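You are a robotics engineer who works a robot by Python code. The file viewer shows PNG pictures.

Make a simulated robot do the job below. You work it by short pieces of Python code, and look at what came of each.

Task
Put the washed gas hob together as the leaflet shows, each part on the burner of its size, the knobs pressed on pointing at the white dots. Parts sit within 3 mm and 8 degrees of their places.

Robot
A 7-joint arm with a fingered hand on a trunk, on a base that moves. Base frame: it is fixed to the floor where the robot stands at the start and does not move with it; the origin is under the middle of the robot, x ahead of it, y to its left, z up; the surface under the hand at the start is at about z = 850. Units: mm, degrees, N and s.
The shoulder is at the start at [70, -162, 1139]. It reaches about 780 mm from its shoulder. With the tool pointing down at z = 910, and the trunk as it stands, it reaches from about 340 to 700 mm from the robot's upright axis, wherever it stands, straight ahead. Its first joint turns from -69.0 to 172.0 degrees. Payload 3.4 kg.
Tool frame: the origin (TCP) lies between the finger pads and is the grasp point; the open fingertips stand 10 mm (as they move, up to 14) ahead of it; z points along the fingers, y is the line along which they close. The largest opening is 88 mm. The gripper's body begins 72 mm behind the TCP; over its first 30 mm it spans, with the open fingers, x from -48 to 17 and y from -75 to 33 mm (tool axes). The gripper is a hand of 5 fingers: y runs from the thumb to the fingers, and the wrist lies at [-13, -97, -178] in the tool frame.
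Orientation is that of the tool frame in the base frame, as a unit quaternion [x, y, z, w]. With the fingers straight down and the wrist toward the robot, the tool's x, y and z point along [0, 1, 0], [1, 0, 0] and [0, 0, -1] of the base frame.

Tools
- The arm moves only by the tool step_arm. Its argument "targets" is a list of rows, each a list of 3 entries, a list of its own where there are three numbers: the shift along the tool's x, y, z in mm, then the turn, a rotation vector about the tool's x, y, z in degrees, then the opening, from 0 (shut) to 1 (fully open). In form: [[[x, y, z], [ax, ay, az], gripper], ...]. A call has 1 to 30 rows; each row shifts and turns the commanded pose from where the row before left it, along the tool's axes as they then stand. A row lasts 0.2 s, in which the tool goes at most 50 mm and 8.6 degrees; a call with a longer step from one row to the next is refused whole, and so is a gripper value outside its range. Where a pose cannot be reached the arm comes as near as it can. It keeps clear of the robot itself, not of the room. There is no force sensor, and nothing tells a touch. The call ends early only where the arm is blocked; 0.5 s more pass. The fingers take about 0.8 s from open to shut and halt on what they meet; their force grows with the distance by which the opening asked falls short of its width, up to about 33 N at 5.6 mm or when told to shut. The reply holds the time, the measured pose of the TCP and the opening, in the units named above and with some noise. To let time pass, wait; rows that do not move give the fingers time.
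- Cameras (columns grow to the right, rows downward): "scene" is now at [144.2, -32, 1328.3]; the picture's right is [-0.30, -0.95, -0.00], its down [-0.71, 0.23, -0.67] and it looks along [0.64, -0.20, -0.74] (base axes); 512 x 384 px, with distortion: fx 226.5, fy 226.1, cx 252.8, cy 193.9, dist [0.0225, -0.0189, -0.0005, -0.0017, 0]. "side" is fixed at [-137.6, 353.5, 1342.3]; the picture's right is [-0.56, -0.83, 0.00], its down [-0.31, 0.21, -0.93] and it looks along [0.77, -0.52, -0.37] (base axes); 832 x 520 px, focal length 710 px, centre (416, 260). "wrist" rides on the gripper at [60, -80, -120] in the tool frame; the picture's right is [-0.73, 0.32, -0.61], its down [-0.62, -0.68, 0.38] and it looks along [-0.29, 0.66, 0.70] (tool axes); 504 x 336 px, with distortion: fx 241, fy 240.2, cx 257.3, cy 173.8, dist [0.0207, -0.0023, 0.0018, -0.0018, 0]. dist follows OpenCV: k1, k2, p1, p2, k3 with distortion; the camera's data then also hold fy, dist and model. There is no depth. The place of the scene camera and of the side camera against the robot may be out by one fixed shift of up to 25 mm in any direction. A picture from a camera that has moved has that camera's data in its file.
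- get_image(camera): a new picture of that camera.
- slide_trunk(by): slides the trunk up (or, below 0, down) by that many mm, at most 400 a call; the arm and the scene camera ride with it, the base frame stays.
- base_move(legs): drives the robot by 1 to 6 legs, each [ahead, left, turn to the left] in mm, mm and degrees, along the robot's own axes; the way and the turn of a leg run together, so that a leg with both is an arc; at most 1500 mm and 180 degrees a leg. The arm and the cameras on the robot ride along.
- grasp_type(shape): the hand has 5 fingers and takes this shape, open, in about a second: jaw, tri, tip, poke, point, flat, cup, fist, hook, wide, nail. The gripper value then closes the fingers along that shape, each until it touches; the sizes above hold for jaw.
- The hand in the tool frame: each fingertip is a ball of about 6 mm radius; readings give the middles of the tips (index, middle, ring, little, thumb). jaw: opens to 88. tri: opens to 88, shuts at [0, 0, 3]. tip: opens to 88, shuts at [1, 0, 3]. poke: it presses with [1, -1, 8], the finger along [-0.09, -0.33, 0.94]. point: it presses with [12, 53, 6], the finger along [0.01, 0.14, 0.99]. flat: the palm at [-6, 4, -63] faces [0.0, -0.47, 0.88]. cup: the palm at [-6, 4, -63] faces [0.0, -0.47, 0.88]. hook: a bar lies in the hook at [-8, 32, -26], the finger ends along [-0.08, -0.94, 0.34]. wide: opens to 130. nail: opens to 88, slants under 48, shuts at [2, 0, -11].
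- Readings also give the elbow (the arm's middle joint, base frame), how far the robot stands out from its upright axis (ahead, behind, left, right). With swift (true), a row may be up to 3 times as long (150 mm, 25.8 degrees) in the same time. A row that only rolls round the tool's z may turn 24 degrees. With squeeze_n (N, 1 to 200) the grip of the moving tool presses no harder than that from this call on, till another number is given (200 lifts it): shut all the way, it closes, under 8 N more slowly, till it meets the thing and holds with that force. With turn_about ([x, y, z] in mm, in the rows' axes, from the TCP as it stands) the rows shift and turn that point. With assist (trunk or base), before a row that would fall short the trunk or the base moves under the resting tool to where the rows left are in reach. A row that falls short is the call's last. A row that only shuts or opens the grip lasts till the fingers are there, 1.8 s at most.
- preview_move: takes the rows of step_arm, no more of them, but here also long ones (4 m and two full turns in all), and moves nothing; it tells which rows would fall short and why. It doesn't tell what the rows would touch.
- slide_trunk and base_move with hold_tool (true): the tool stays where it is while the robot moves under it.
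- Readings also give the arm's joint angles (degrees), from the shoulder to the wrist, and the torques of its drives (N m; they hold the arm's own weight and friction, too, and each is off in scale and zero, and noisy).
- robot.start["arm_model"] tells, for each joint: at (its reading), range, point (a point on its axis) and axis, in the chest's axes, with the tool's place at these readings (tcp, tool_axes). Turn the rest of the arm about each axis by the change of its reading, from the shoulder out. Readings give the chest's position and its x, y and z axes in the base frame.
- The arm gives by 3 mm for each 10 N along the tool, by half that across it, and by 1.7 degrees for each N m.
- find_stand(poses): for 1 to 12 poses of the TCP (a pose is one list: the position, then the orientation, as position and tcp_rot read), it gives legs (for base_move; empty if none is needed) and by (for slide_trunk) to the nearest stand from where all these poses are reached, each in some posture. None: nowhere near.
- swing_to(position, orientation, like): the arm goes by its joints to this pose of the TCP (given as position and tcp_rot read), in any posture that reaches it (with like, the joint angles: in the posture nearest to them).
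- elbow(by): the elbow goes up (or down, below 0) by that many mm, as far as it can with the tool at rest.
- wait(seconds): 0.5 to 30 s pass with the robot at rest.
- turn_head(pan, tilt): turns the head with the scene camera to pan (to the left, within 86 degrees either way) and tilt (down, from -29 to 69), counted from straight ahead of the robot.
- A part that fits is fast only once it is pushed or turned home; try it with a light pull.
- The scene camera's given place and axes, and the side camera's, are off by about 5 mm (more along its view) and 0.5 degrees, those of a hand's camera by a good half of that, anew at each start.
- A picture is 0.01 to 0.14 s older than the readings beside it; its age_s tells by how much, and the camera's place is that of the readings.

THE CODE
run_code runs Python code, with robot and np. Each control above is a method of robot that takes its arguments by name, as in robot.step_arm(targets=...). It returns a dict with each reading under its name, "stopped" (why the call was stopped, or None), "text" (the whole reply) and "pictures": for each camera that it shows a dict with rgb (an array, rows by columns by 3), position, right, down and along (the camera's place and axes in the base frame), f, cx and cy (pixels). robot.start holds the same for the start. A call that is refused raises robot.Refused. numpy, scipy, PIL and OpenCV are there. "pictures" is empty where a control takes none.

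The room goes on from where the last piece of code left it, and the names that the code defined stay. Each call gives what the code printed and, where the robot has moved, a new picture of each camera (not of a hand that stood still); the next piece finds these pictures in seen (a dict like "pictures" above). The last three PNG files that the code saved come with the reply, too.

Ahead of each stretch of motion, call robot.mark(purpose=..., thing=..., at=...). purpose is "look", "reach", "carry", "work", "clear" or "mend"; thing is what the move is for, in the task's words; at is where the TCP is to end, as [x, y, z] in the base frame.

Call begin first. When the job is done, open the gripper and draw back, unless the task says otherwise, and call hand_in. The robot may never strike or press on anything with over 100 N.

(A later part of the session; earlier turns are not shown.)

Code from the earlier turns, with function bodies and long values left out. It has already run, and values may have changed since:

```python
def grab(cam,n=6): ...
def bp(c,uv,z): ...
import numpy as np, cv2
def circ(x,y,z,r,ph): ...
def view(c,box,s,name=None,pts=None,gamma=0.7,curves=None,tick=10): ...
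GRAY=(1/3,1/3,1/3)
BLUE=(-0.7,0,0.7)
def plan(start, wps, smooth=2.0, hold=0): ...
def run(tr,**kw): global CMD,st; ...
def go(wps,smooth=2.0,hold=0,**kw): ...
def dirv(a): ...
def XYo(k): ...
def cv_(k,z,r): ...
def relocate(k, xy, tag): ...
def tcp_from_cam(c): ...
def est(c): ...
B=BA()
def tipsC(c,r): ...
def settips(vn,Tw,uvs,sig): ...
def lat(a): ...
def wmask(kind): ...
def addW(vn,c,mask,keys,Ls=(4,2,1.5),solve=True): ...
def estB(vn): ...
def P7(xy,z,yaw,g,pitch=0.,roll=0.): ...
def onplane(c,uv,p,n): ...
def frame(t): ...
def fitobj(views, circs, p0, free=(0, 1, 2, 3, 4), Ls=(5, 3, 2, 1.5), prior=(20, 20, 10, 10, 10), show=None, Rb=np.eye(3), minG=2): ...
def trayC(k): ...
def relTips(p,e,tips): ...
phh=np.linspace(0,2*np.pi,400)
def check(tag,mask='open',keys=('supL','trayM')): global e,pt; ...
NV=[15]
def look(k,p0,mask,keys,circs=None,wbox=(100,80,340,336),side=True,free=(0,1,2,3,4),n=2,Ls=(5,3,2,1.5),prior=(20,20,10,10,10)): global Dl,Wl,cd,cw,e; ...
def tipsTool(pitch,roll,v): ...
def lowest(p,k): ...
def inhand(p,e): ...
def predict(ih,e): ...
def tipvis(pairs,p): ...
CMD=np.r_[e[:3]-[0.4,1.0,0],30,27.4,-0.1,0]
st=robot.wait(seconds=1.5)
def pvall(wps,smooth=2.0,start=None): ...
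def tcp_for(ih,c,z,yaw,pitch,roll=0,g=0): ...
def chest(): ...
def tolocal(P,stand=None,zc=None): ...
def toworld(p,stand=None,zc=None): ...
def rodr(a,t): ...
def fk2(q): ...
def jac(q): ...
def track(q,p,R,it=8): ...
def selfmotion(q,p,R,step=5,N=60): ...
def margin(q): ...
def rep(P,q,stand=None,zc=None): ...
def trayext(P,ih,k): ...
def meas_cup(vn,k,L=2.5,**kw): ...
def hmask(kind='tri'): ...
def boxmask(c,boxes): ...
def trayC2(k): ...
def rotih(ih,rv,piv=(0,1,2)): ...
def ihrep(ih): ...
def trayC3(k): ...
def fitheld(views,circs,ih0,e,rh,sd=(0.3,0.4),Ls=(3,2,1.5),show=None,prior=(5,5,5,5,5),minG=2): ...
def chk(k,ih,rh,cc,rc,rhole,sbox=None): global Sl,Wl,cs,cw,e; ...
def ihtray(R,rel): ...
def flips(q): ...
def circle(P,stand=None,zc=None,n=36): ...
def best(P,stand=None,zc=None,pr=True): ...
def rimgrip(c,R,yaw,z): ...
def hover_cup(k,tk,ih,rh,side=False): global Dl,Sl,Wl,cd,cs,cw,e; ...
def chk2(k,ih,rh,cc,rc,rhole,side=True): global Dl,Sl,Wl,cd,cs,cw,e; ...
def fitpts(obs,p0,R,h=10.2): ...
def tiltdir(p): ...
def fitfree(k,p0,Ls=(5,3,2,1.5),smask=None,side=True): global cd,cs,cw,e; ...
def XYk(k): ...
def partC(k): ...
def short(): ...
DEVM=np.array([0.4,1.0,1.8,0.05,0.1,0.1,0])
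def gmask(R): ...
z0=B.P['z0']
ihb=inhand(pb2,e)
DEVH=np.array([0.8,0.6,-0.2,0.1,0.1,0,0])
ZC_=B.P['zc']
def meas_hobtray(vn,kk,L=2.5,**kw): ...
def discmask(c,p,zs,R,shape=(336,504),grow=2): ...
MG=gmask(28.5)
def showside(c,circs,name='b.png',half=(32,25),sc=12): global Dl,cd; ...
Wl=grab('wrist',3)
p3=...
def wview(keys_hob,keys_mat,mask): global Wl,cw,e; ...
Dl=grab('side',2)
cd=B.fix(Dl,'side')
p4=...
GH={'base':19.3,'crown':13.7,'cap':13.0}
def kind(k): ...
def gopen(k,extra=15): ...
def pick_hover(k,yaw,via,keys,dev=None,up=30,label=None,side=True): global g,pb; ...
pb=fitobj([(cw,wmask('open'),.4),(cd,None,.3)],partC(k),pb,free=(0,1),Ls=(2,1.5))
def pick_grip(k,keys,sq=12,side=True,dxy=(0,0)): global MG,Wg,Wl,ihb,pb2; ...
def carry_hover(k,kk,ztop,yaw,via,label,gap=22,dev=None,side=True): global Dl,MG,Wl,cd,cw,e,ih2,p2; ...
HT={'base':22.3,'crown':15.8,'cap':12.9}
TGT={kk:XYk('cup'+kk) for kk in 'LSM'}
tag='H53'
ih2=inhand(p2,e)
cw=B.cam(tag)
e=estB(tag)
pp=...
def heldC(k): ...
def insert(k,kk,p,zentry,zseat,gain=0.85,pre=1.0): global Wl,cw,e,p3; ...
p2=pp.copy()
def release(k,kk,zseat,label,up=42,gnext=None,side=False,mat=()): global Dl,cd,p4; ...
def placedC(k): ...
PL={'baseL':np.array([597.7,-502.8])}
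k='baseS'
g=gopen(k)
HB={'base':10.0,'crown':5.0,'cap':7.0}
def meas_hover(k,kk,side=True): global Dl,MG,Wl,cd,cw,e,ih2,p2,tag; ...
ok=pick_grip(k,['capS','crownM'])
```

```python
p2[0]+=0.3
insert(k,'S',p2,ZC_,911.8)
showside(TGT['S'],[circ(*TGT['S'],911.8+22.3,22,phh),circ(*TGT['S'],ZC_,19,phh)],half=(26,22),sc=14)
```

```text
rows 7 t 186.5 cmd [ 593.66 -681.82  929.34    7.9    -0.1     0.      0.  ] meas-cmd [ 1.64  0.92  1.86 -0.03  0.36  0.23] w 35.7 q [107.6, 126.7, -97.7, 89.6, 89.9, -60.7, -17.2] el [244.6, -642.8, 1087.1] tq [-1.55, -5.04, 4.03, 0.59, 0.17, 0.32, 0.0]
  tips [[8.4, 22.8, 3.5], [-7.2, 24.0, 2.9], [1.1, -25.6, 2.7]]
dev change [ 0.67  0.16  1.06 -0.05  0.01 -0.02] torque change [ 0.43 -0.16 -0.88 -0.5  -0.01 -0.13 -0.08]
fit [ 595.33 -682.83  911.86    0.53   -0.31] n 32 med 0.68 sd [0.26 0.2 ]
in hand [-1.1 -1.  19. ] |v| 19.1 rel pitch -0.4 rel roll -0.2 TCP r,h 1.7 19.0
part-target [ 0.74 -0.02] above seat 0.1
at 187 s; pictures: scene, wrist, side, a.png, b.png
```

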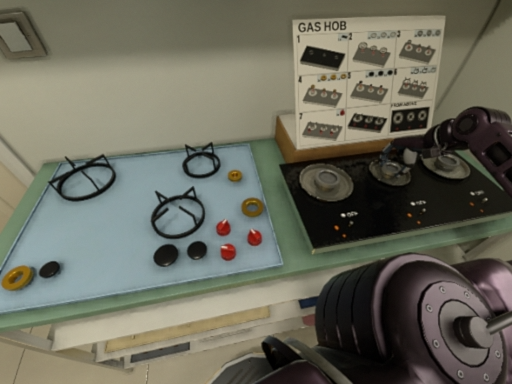

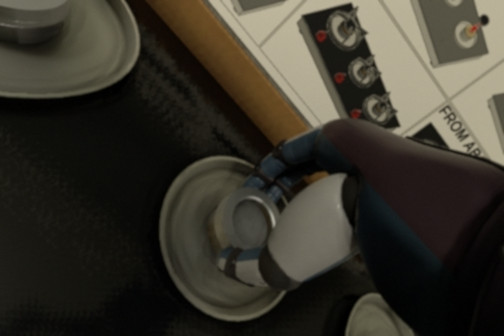

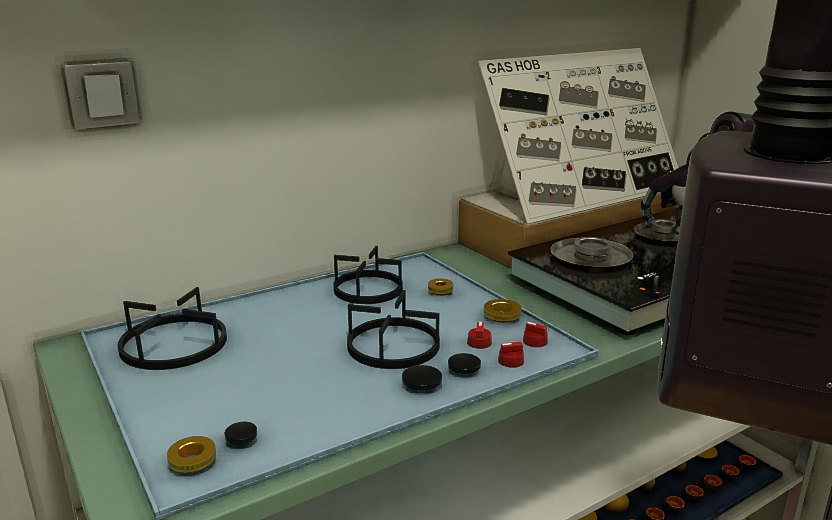

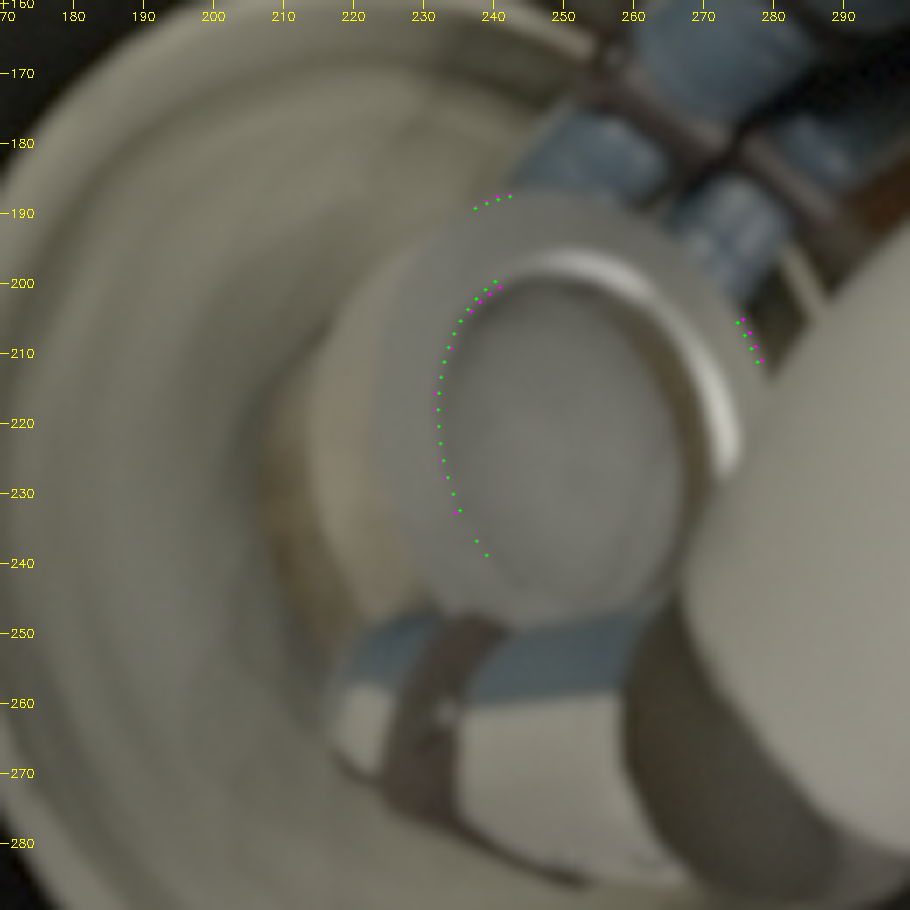

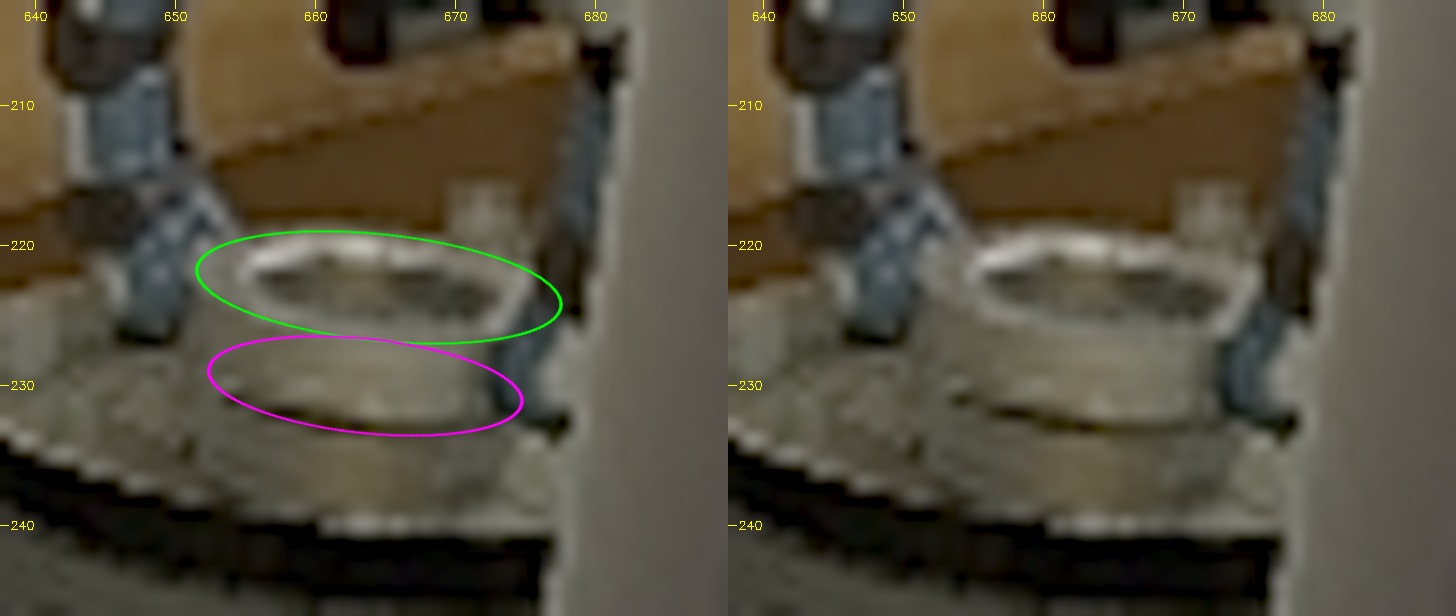

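```python
PL['baseS']=release(k,'S',911.8,'small burner base',side=True)[:2]
GH['crown']=14.4
k='crownL';g=gopen(k)
pick_hover(k,25,[(P7((598,-500),984,20,g),48),(P7((598,-335),950,25,g),42)],['crownS','supM','knob1'],dev=np.array([0.6,0.8,0.3,0.1,0.1,0,0]),label='large brass crown')
```

```text
rows 6 t 188.7 cmd [ 593.66 -681.82  972.34    7.9    -0.1     0.      0.67] meas-cmd [ 0.34  1.82  0.46 -0.03  0.2   0.24] w 61.0 q [106.2, 125.7, -89.8, 90.1, 90.0, -67.4, -15.6] el [250.0, -646.0, 1098.0] tq [-2.17, -4.84, 4.95, 0.73, 0.26, 0.33, 0.08]
  tips [[6.8, 36.2, 4.0], [-6.8, 36.4, 3.1], [0.7, -37.0, 2.9]]
H60 dev [ 1.94 -0.02  0.16  0.03  0.15  0.29] raw [ 2.03 -0.51  1.    0.03  0.18  0.26]
fit [ 595.27 -683.68  911.61    0.      0.  ] n 143 med 0.8 sd [0.23 0.16 0.39]
placed-target [ 0.68 -0.87] z-seat -0.2
fit [ 595.19 -683.63  911.8     0.      0.  ] n 145 med 0.82 sd [0.13 0.13]
at seat height [ 0.6  -0.82]
14 rows; k 1 | every row is in reach
fingertips at the last pose, as now bent (base frame): [[624.0, -286.0, 867.0], [630.0, -299.0, 868.0], [598.0, -329.0, 918.0], [601.0, -338.0, 923.0], [561.0, -323.0, 868.0]]
rows 13 t 192.3 cmd [ 593.56 -308.89  900.05   24.9    -0.1     0.      0.81] meas-cmd [-0.16  0.29 -1.05  0.17  0.07  0.25] w 72.3 q [94.5, 92.0, -109.8, 135.7, 46.1, -58.0, 61.9] el [415.6, -598.2, 1134.2] tq [4.29, -1.12, 3.89, 1.08, -0.29, 0.26, 0.04]
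  tips [[7.1, 40.6, 4.0], [-6.7, 40.5, 3.5], [0.6, -42.1, 3.2]]
[]
W61 pose [ 594.3  -308.96  900.02   25.06    0.07    0.22] dev [ 0.73 -0.06 -0.03  0.16  0.17  0.22] raw dev [ 0.2  -0.37  0.37  0.19  0.14  0.22]
fit [ 593.45 -307.36  855.95    0.      0.  ] n 143 med 0.36 sd [0.09 0.12]
part in tool [ 1.63 -0.15 44.08]
r,h: [(41.0, 40.1), (41.5, 40.6), (24.0, 90.5), (32.4, 95.7), (42.0, 40.8)]
moved [-0.72  0.73]
at 192 s; pictures: scene, wrist, side, c.png, a.png, b.png
```

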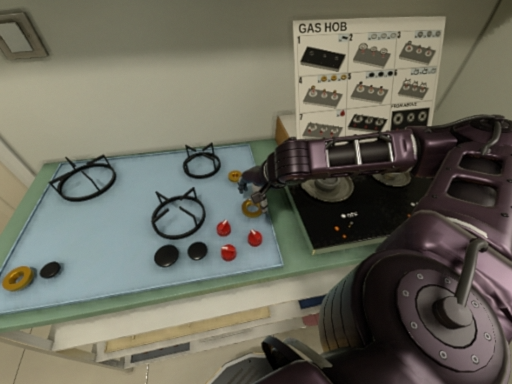

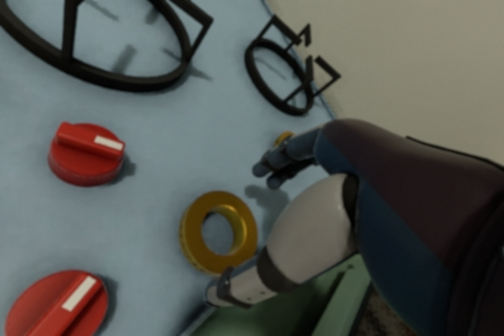

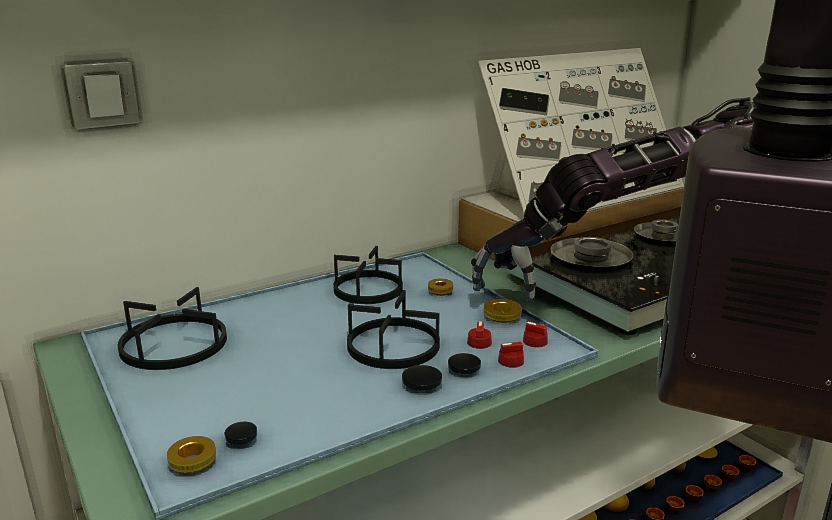

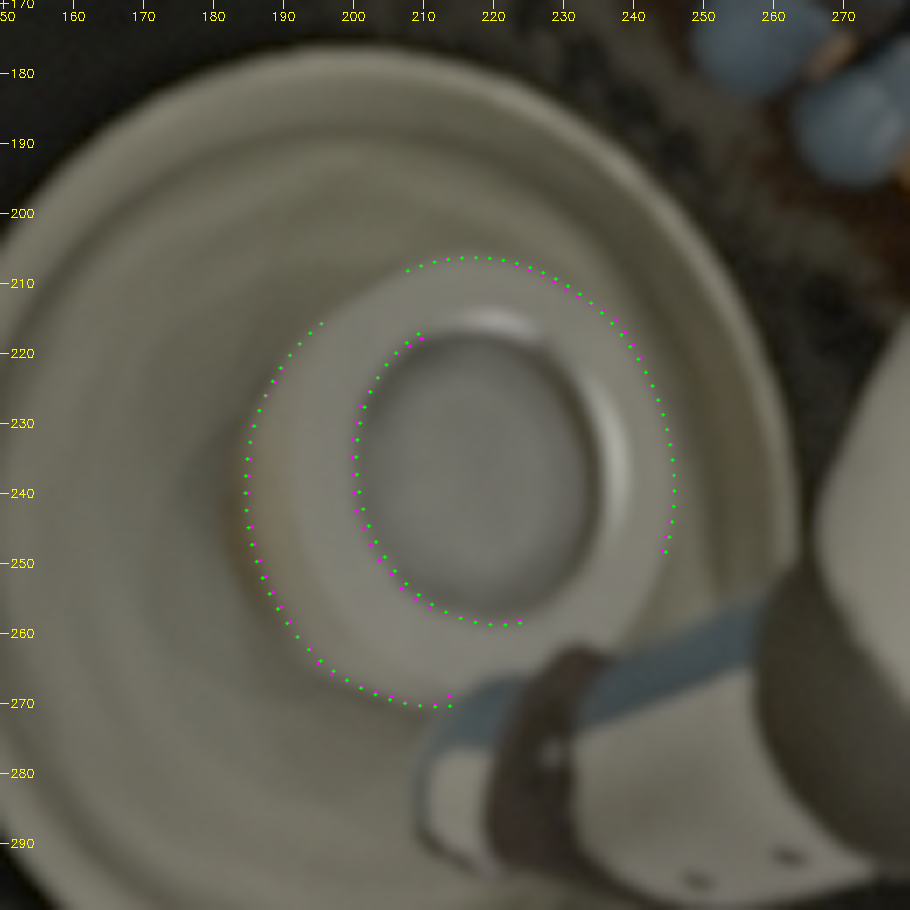

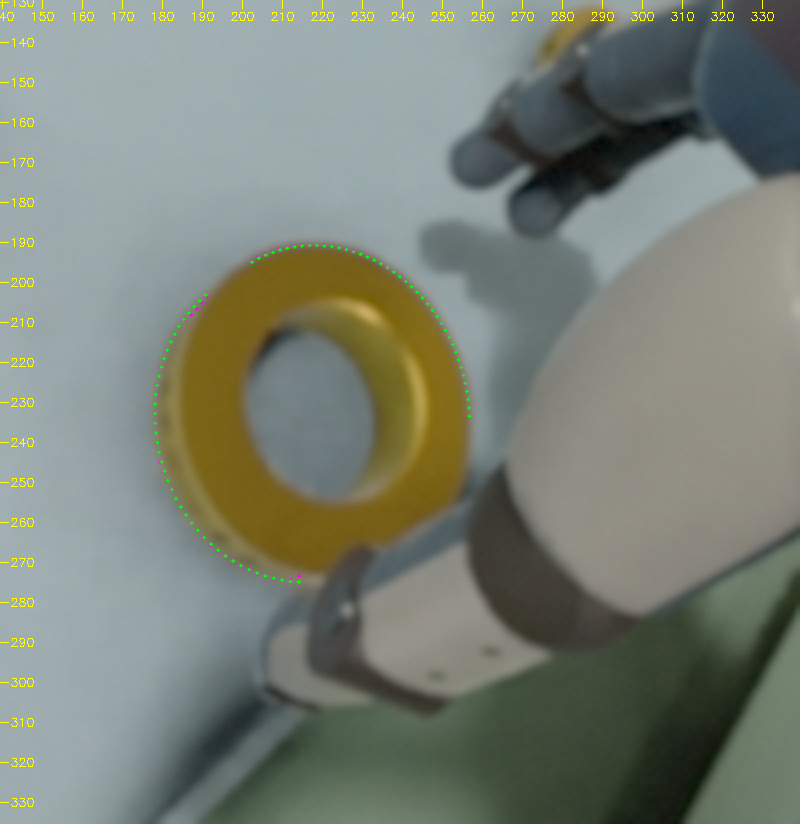

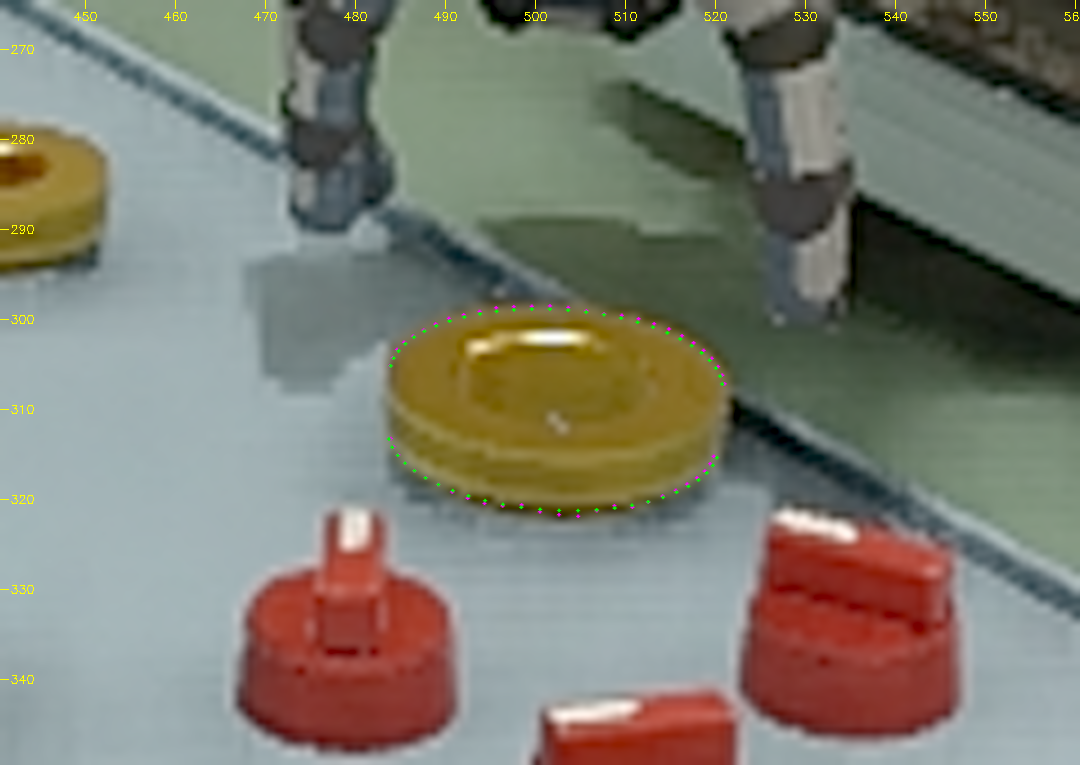

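```python
print('lip',bp(cw,np.array([[205,313.],[185,330.]]),861).round(), 'thumb',(pb[:2]-49*dirv(25)).round())
def heldC(k):
    R=B.P[k+'.R']
    if k.startswith('base'):return [(B.P['hb'],R,'far',None,0),(B.P['hb'],B.P[k+'.r'],'near',GRAY,1)]
    if k.startswith('crown'):return [(B.P['hc'],R,'far',BLUE,1),(B.P['hc0'],R,'near',BLUE,1)]
    if k.startswith('cap'):return [(B.P['hk'],R,'far',GRAY,1),(B.P['hk0'],R,'near',GRAY,1)]
def placedC(k):
    R=B.P[k+'.R']
    if k.startswith('base'):return [(B.P['hb'],R,'far',None,0),(B.P['hb'],B.P[k+'.r'],'near',GRAY,1),(10.5,R,'near',None,0)]
    return heldC(k)
for kk in 'LSM':TGT[kk]=PL['base'+kk].copy()
ZB=911.7+22.3
lipy=bp(cw,np.array([[205,313.]]),861)[0][1]
if pb[1]-49*np.sin(np.radians(25))-6>lipy+2:
    ok=pick_grip(k,['crownS','supM','knob1'])
    if ok:
        U=CMD.copy();U[2]=940;U[1]-=6
        carry_hover(k,'L',ZB,25,[(U,24),(P7((598,-385),972,25,0),36),(P7((598,-480),976,25,0),38)],'large brass crown',dev=np.array([1.0,0.0,-1.3,0.1,0.15,0.1,0]))
        cv=[circ(*TGT['L'],ZB,23.8,phh),circ(*TGT['L'],ZB,29.7,phh)]
        view(cw,(160,180,270,290),8,'b.png',gamma=0.6,curves=cv)
```

```text
lip [[ 558. -343.  861.]
 [ 544. -341.  861.]] thumb [ 549. -328.]
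rows 6 t 195.0 cmd [ 592.71 -307.3   870.38   24.84   -0.17   -0.22    0.  ] meas-cmd [-0.01  1.5   0.42  0.23  0.14  0.48] w 53.5 q [90.3, 89.8, -113.0, 134.1, 38.5, -54.3, 67.4] el [427.4, -593.4, 1129.7] tq [5.05, -0.4, 4.04, 1.37, -0.19, 0.22, 0.06]
  tips [[7.2, 30.8, 4.2], [-6.7, 32.0, 3.2], [-0.1, -33.5, 2.6]]
W62 pose [ 593.84 -306.48  869.94   25.04    0.02    0.21] dev [ 1.13  0.83 -0.44  0.21  0.19  0.43] raw dev [ 0.84  0.26 -0.24  0.21  0.18  0.4 ]
fit [ 592.88 -307.19  855.95    0.      0.  ] n 107 med 0.42 sd [0.11 0.12]
part in tool [-0.29 -1.18 13.99]
r,h: [(32.8, 9.8), (33.8, 10.8), (21.6, 63.3), (30.6, 68.0), (32.3, 11.4)]
in hand [-0.3 -1.2 14. ] |v| 14.0 rel pitch 0.0 rel roll 0.2 TCP r,h 1.2 14.0
13 rows; k 1 | every row is in reach
fingertips at the last pose, as now bent (base frame): [[624.0, -482.0, 936.0], [630.0, -494.0, 937.0], [602.0, -522.0, 989.0], [605.0, -531.0, 994.0], [569.0, -515.0, 937.0]]
rows 11 t 197.6 cmd [ 597.65 -502.04  971.29   24.9    -0.15   -0.1     0.  ] meas-cmd [-1.75  1.74  1.31  0.26  0.12  0.35] w 51.3 q [105.9, 121.1, -94.9, 118.8, 85.4, -64.6, 2.7] el [275.3, -647.4, 1101.3] tq [0.12, -3.93, 5.49, 0.4, 0.08, 0.54, 0.09]
  tips [[8.0, 31.5, 3.4], [-7.0, 31.5, 3.2], [-0.1, -33.5, 2.6]]
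[]
trayL.x=598.7(0.3) trayL.y=-501.8(0.3) trayL.R=66.7(0.1) trayL.r=27.5(0.0) cupL.x=597.9(0.3) cupL.y=-502.8(0.3) cupL.R=27.4(0.1) cupL.r=21.4(0.1)
H63 dev [ 0.52 -0.15  0.86  0.28  0.13  0.28] raw [ 0.72 -0.43  1.24  0.27  0.15  0.26]
fit [ 597.03 -502.26  957.96   -0.04    0.03] n 55 med 0.38 sd [0.14 0.14]
in hand [ 0.4 -1.1 14.2] |v| 14.2 rel pitch 0.0 rel roll 0.2 TCP r,h 1.1 14.2
part-target [-0.67  0.54]
at 198 s; pictures: scene, wrist, side, c.png, a.png, b.png
```

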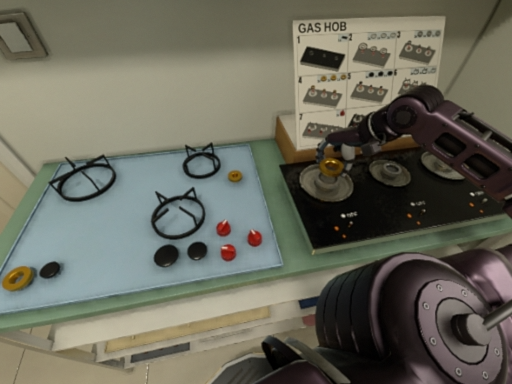

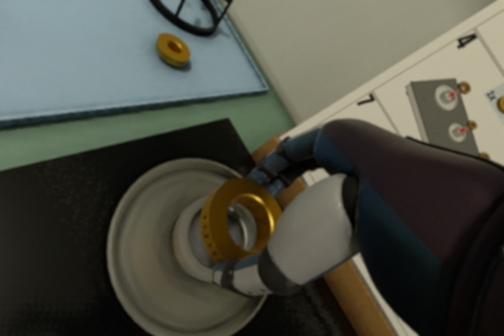

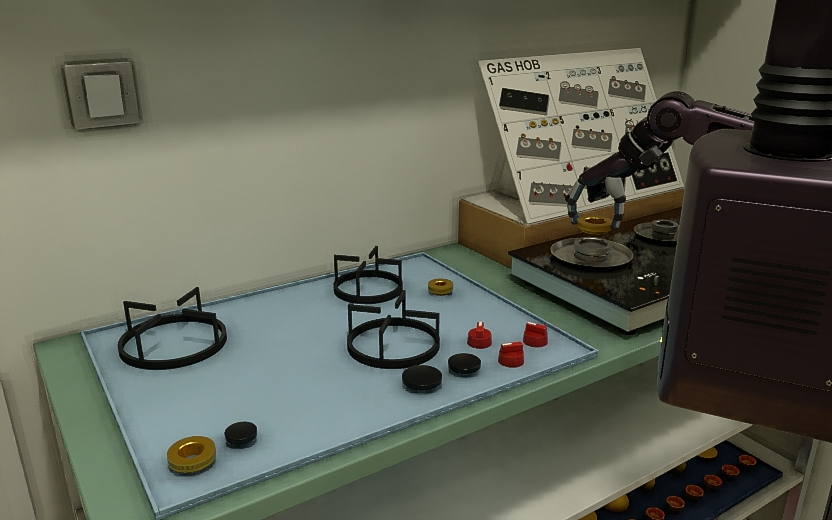

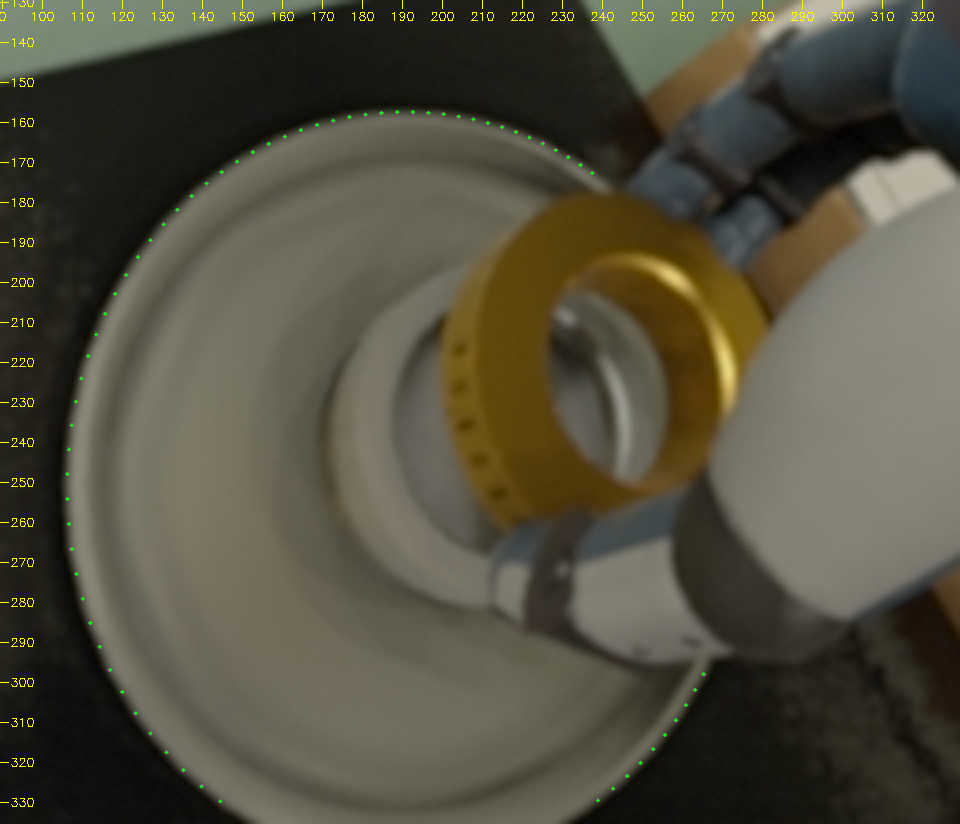

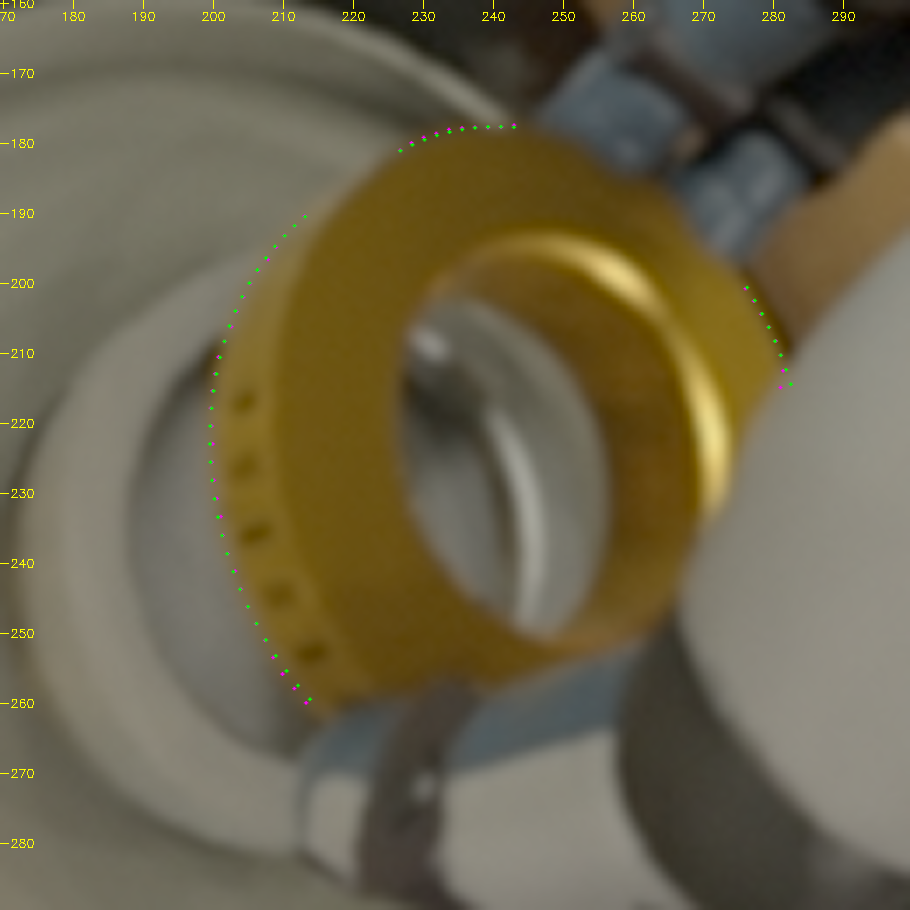

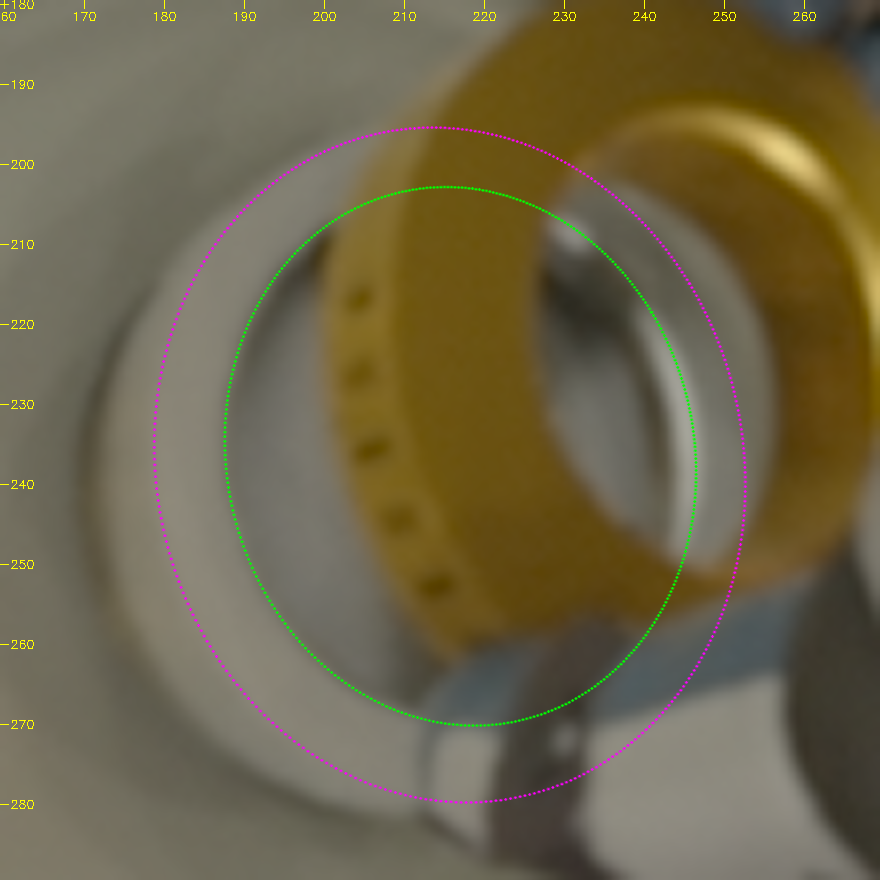

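```python
insert(k,'L',p2,ZB,ZB-5.1)
showside(TGT['L'],[circ(*TGT['L'],ZB-5.1+15.8,27.8,phh),circ(*TGT['L'],ZB,29.7,phh)],half=(30,24),sc=12)
```

```text
rows 6 t 199.3 cmd [ 598.22 -502.5   941.23   24.9    -0.15   -0.1     0.  ] meas-cmd [-0.52  1.6   1.87  0.17  0.19  0.26] w 51.5 q [104.9, 121.7, -100.6, 118.7, 82.6, -58.6, 2.6] el [270.2, -646.0, 1100.8] tq [-0.44, -4.12, 4.54, 0.48, 0.17, 0.22, 0.02]
  tips [[8.0, 31.5, 3.4], [-7.0, 31.5, 3.2], [-0.1, -33.5, 2.6]]
dev change [-0.15  0.83  1.01 -0.12 -0.01 -0.12] torque change [-0.56 -0.19 -0.95  0.08  0.09 -0.32 -0.07]
fit [ 597.57 -502.29  928.91   -0.15   -0.02] n 54 med 0.29 sd [0.12 0.13]
in hand [-0.  -1.1 14.2] |v| 14.2 rel pitch 0.0 rel roll 0.2 TCP r,h 1.1 14.2
part-target [-0.13  0.51] above seat 0.0
at 199 s; pictures: scene, wrist, side, a.png, b.png
```

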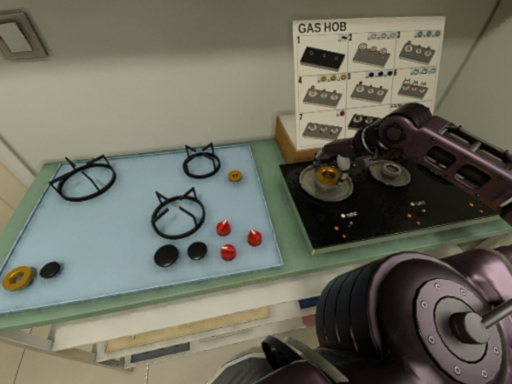

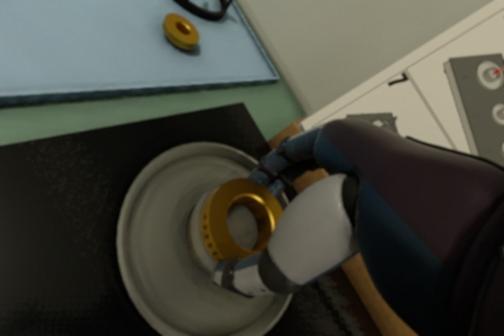

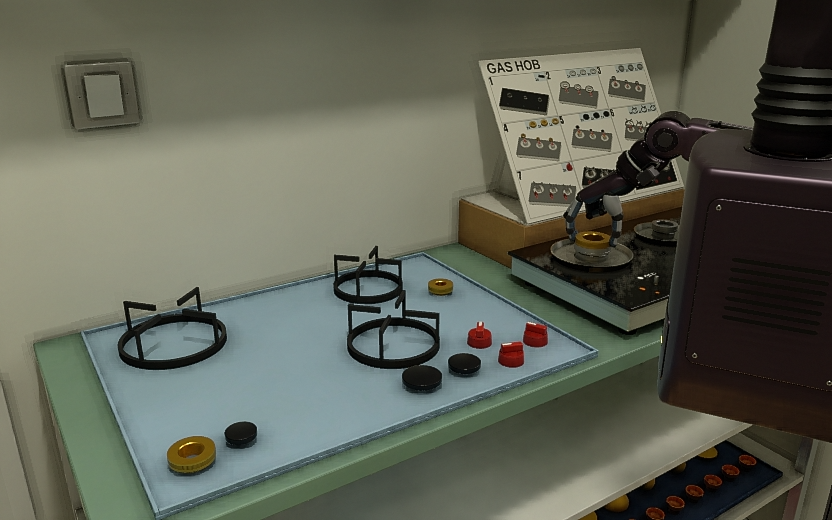

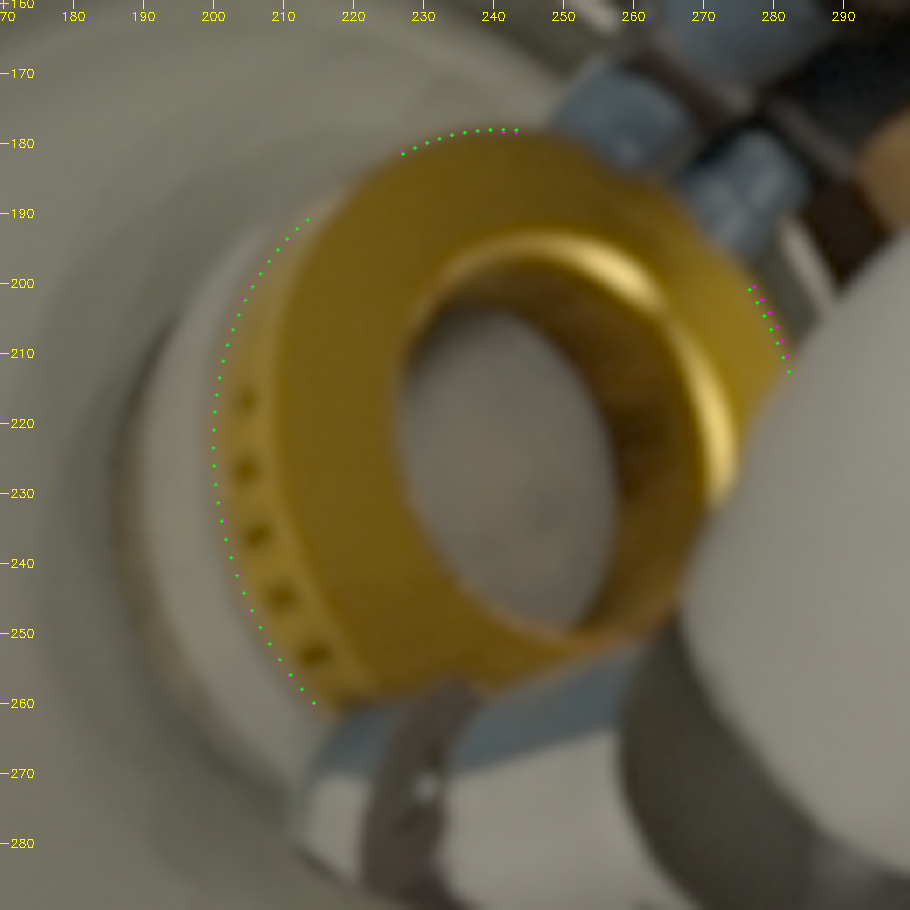

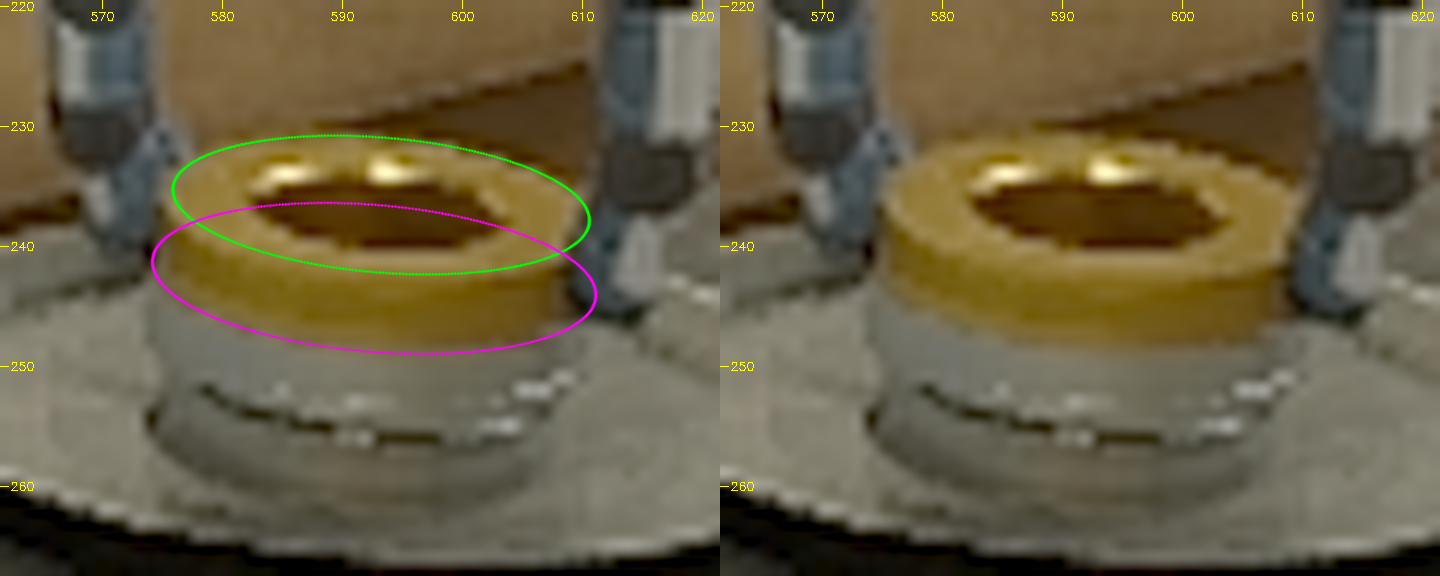

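```python
import inspect
PL['crownL']=release(k,'L',ZB-5.1,'large brass crown',side=True)[:2]
print(XYk('crownS'),B.P['crownS.R'],DEVM,DEVH)
k='crownS';g=gopen(k)
for yaw in (10,20,30):
    A=P7(XYk(k),z0+GH['crown']+30,yaw,g);G=A.copy();G[2]-=30
    pvall([(P7((630,-400),982,yaw,g),48),(P7((700,-310),950,yaw,g),40),(A,22),(G,20)])
```

```text
rows 6 t 201.0 cmd [ 598.22 -502.5   984.23   24.9    -0.15   -0.1     0.81] meas-cmd [ 0.68  0.7  -0.13  0.17  0.19  0.26] w 73.5 q [104.9, 120.3, -91.8, 118.3, 86.8, -66.4, 2.9] el [277.3, -643.9, 1105.4] tq [-0.1, -4.15, 4.5, 0.3, 0.05, 0.46, 0.08]
  tips [[7.4, 42.3, 4.5], [-6.9, 42.1, 4.4], [-0.6, -43.3, 2.3]]
H65 dev [ 1.46 -0.17 -0.38  0.31  0.05  0.23] raw [ 2.18 -0.6  -0.14  0.3   0.08  0.2 ]
fit [ 597.59 -502.55  929.13    0.      0.  ] n 138 med 0.36 sd [0.16 0.13 0.24]
placed-target [-0.11  0.25] z-seat 0.2
fit [ 597.72 -502.57  928.9     0.      0.  ] n 138 med 0.35 sd [0.11 0.13]
at seat height [0.02 0.23]
[ 721.05 -282.36] 19.427658766304422 [0.4  1.   1.8  0.05 0.1  0.1  0.  ] [ 0.8  0.6 -0.2  0.1  0.1  0.   0. ]
12 rows; k 1 | every row is in reach
fingertips at the last pose, as now bent (base frame): [[762.0, -267.0, 867.0], [764.0, -280.0, 867.0], [720.0, -302.0, 918.0], [721.0, -312.0, 925.0], [679.0, -288.0, 868.0]]
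12 rows; k 1 | every row is in reach
fingertips at the last pose, as now bent (base frame): [[759.0, -260.0, 867.0], [764.0, -273.0, 867.0], [724.0, -302.0, 918.0], [727.0, -312.0, 925.0], [681.0, -296.0, 868.0]]
12 rows; k 1 | every row is in reach
fingertips at the last pose, as now bent (base frame): [[754.0, -254.0, 867.0], [761.0, -266.0, 867.0], [728.0, -302.0, 918.0], [732.0, -311.0, 925.0], [684.0, -302.0, 868.0]]
at 201 s; pictures: scene, wrist, side, c.png
```

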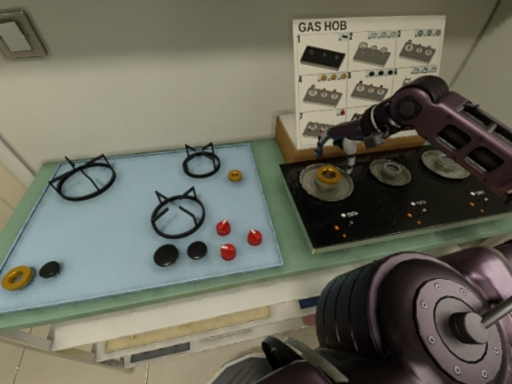

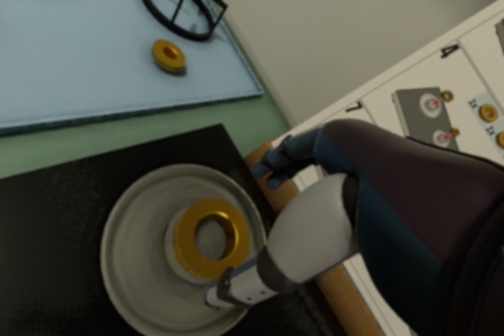

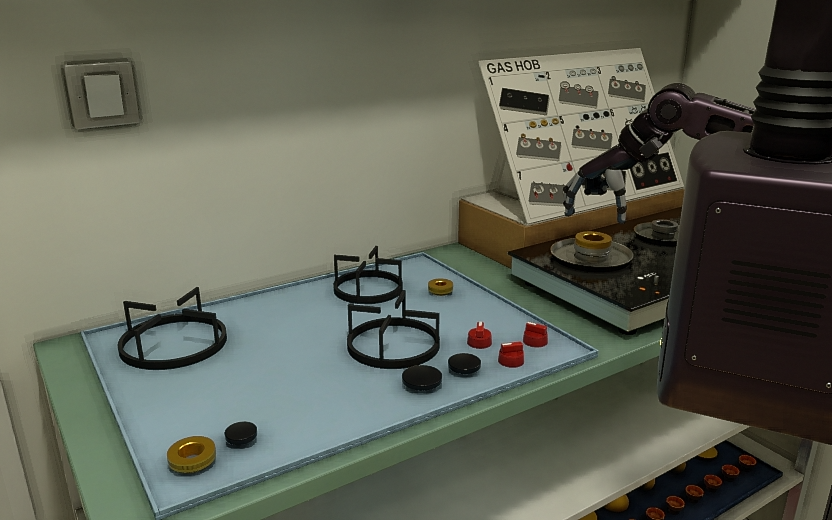

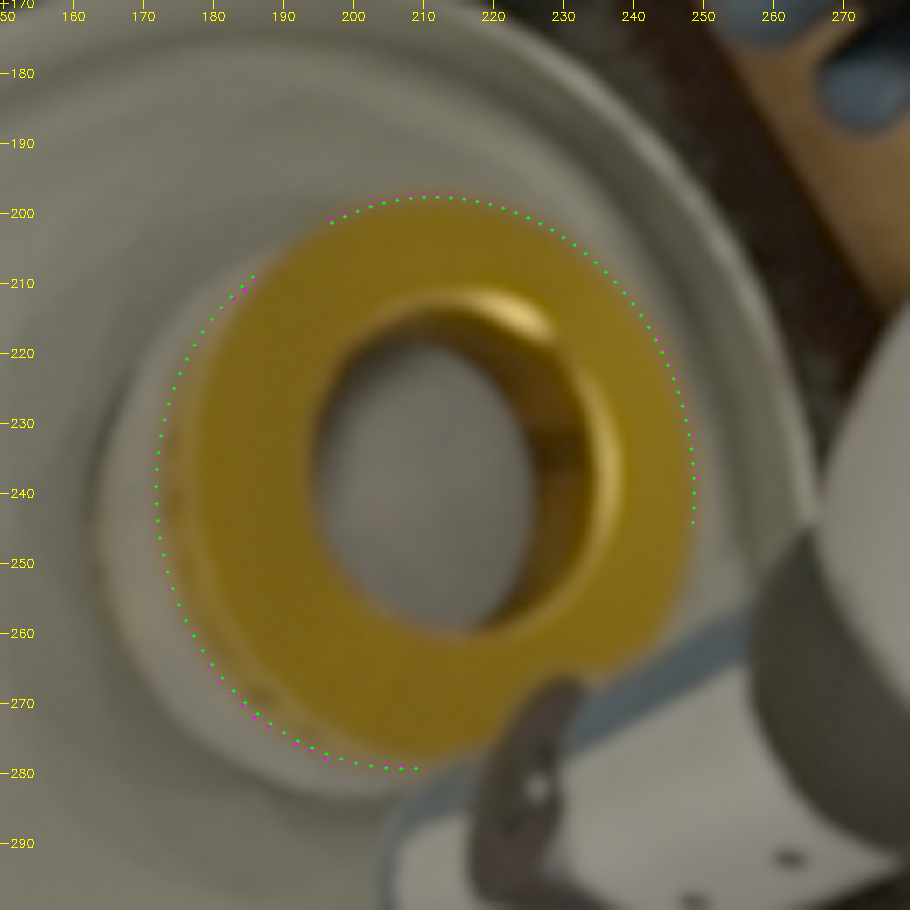

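```python
k='crownS';g=gopen(k);yaw=18
pick_hover(k,yaw,[(P7((630,-400),982,22,g),48),(P7((700,-310),950,yaw,g),40)],['supS','supM','supL','knob1'],label='small brass crown')
```

```text
12 rows; k 1 | every row is in reach
fingertips at the last pose, as now bent (base frame): [[759.0, -262.0, 865.0], [763.0, -276.0, 865.0], [723.0, -303.0, 916.0], [725.0, -313.0, 923.0], [680.0, -295.0, 866.0]]
rows 10 t 203.6 cmd [ 720.65 -283.36  898.55   17.95   -0.1    -0.1     0.61] meas-cmd [ 1.45  0.96 -0.55  0.44 -0.03  0.29] w 56.0 q [91.9, 74.2, -105.0, 106.1, 55.6, -53.1, 57.4] el [487.7, -534.7, 1136.4] tq [8.3, -0.55, 4.94, 0.38, -0.24, 0.23, 0.07]
  tips [[6.9, 33.5, 4.2], [-6.6, 32.9, 3.4], [-0.8, -34.2, 2.7]]
[]
W66 pose [ 721.43 -283.27  898.59   18.34   -0.15    0.24] dev [ 0.77  0.09  0.05  0.39 -0.05  0.34] raw dev [ 0.88 -0.62  0.38  0.36 -0.01  0.31]
fit [ 720.25 -281.25  855.95    0.      0.  ] n 99 med 1.23 sd [0.24 0.17]
part in tool [ 2.1  -0.37 42.66]
r,h: [(34.3, 38.4), (34.5, 39.1), (23.9, 89.6), (33.9, 94.6), (33.9, 40.0)]
moved [-0.8   1.11]
at 204 s; pictures: scene, wrist, side, a.png, b.png
```

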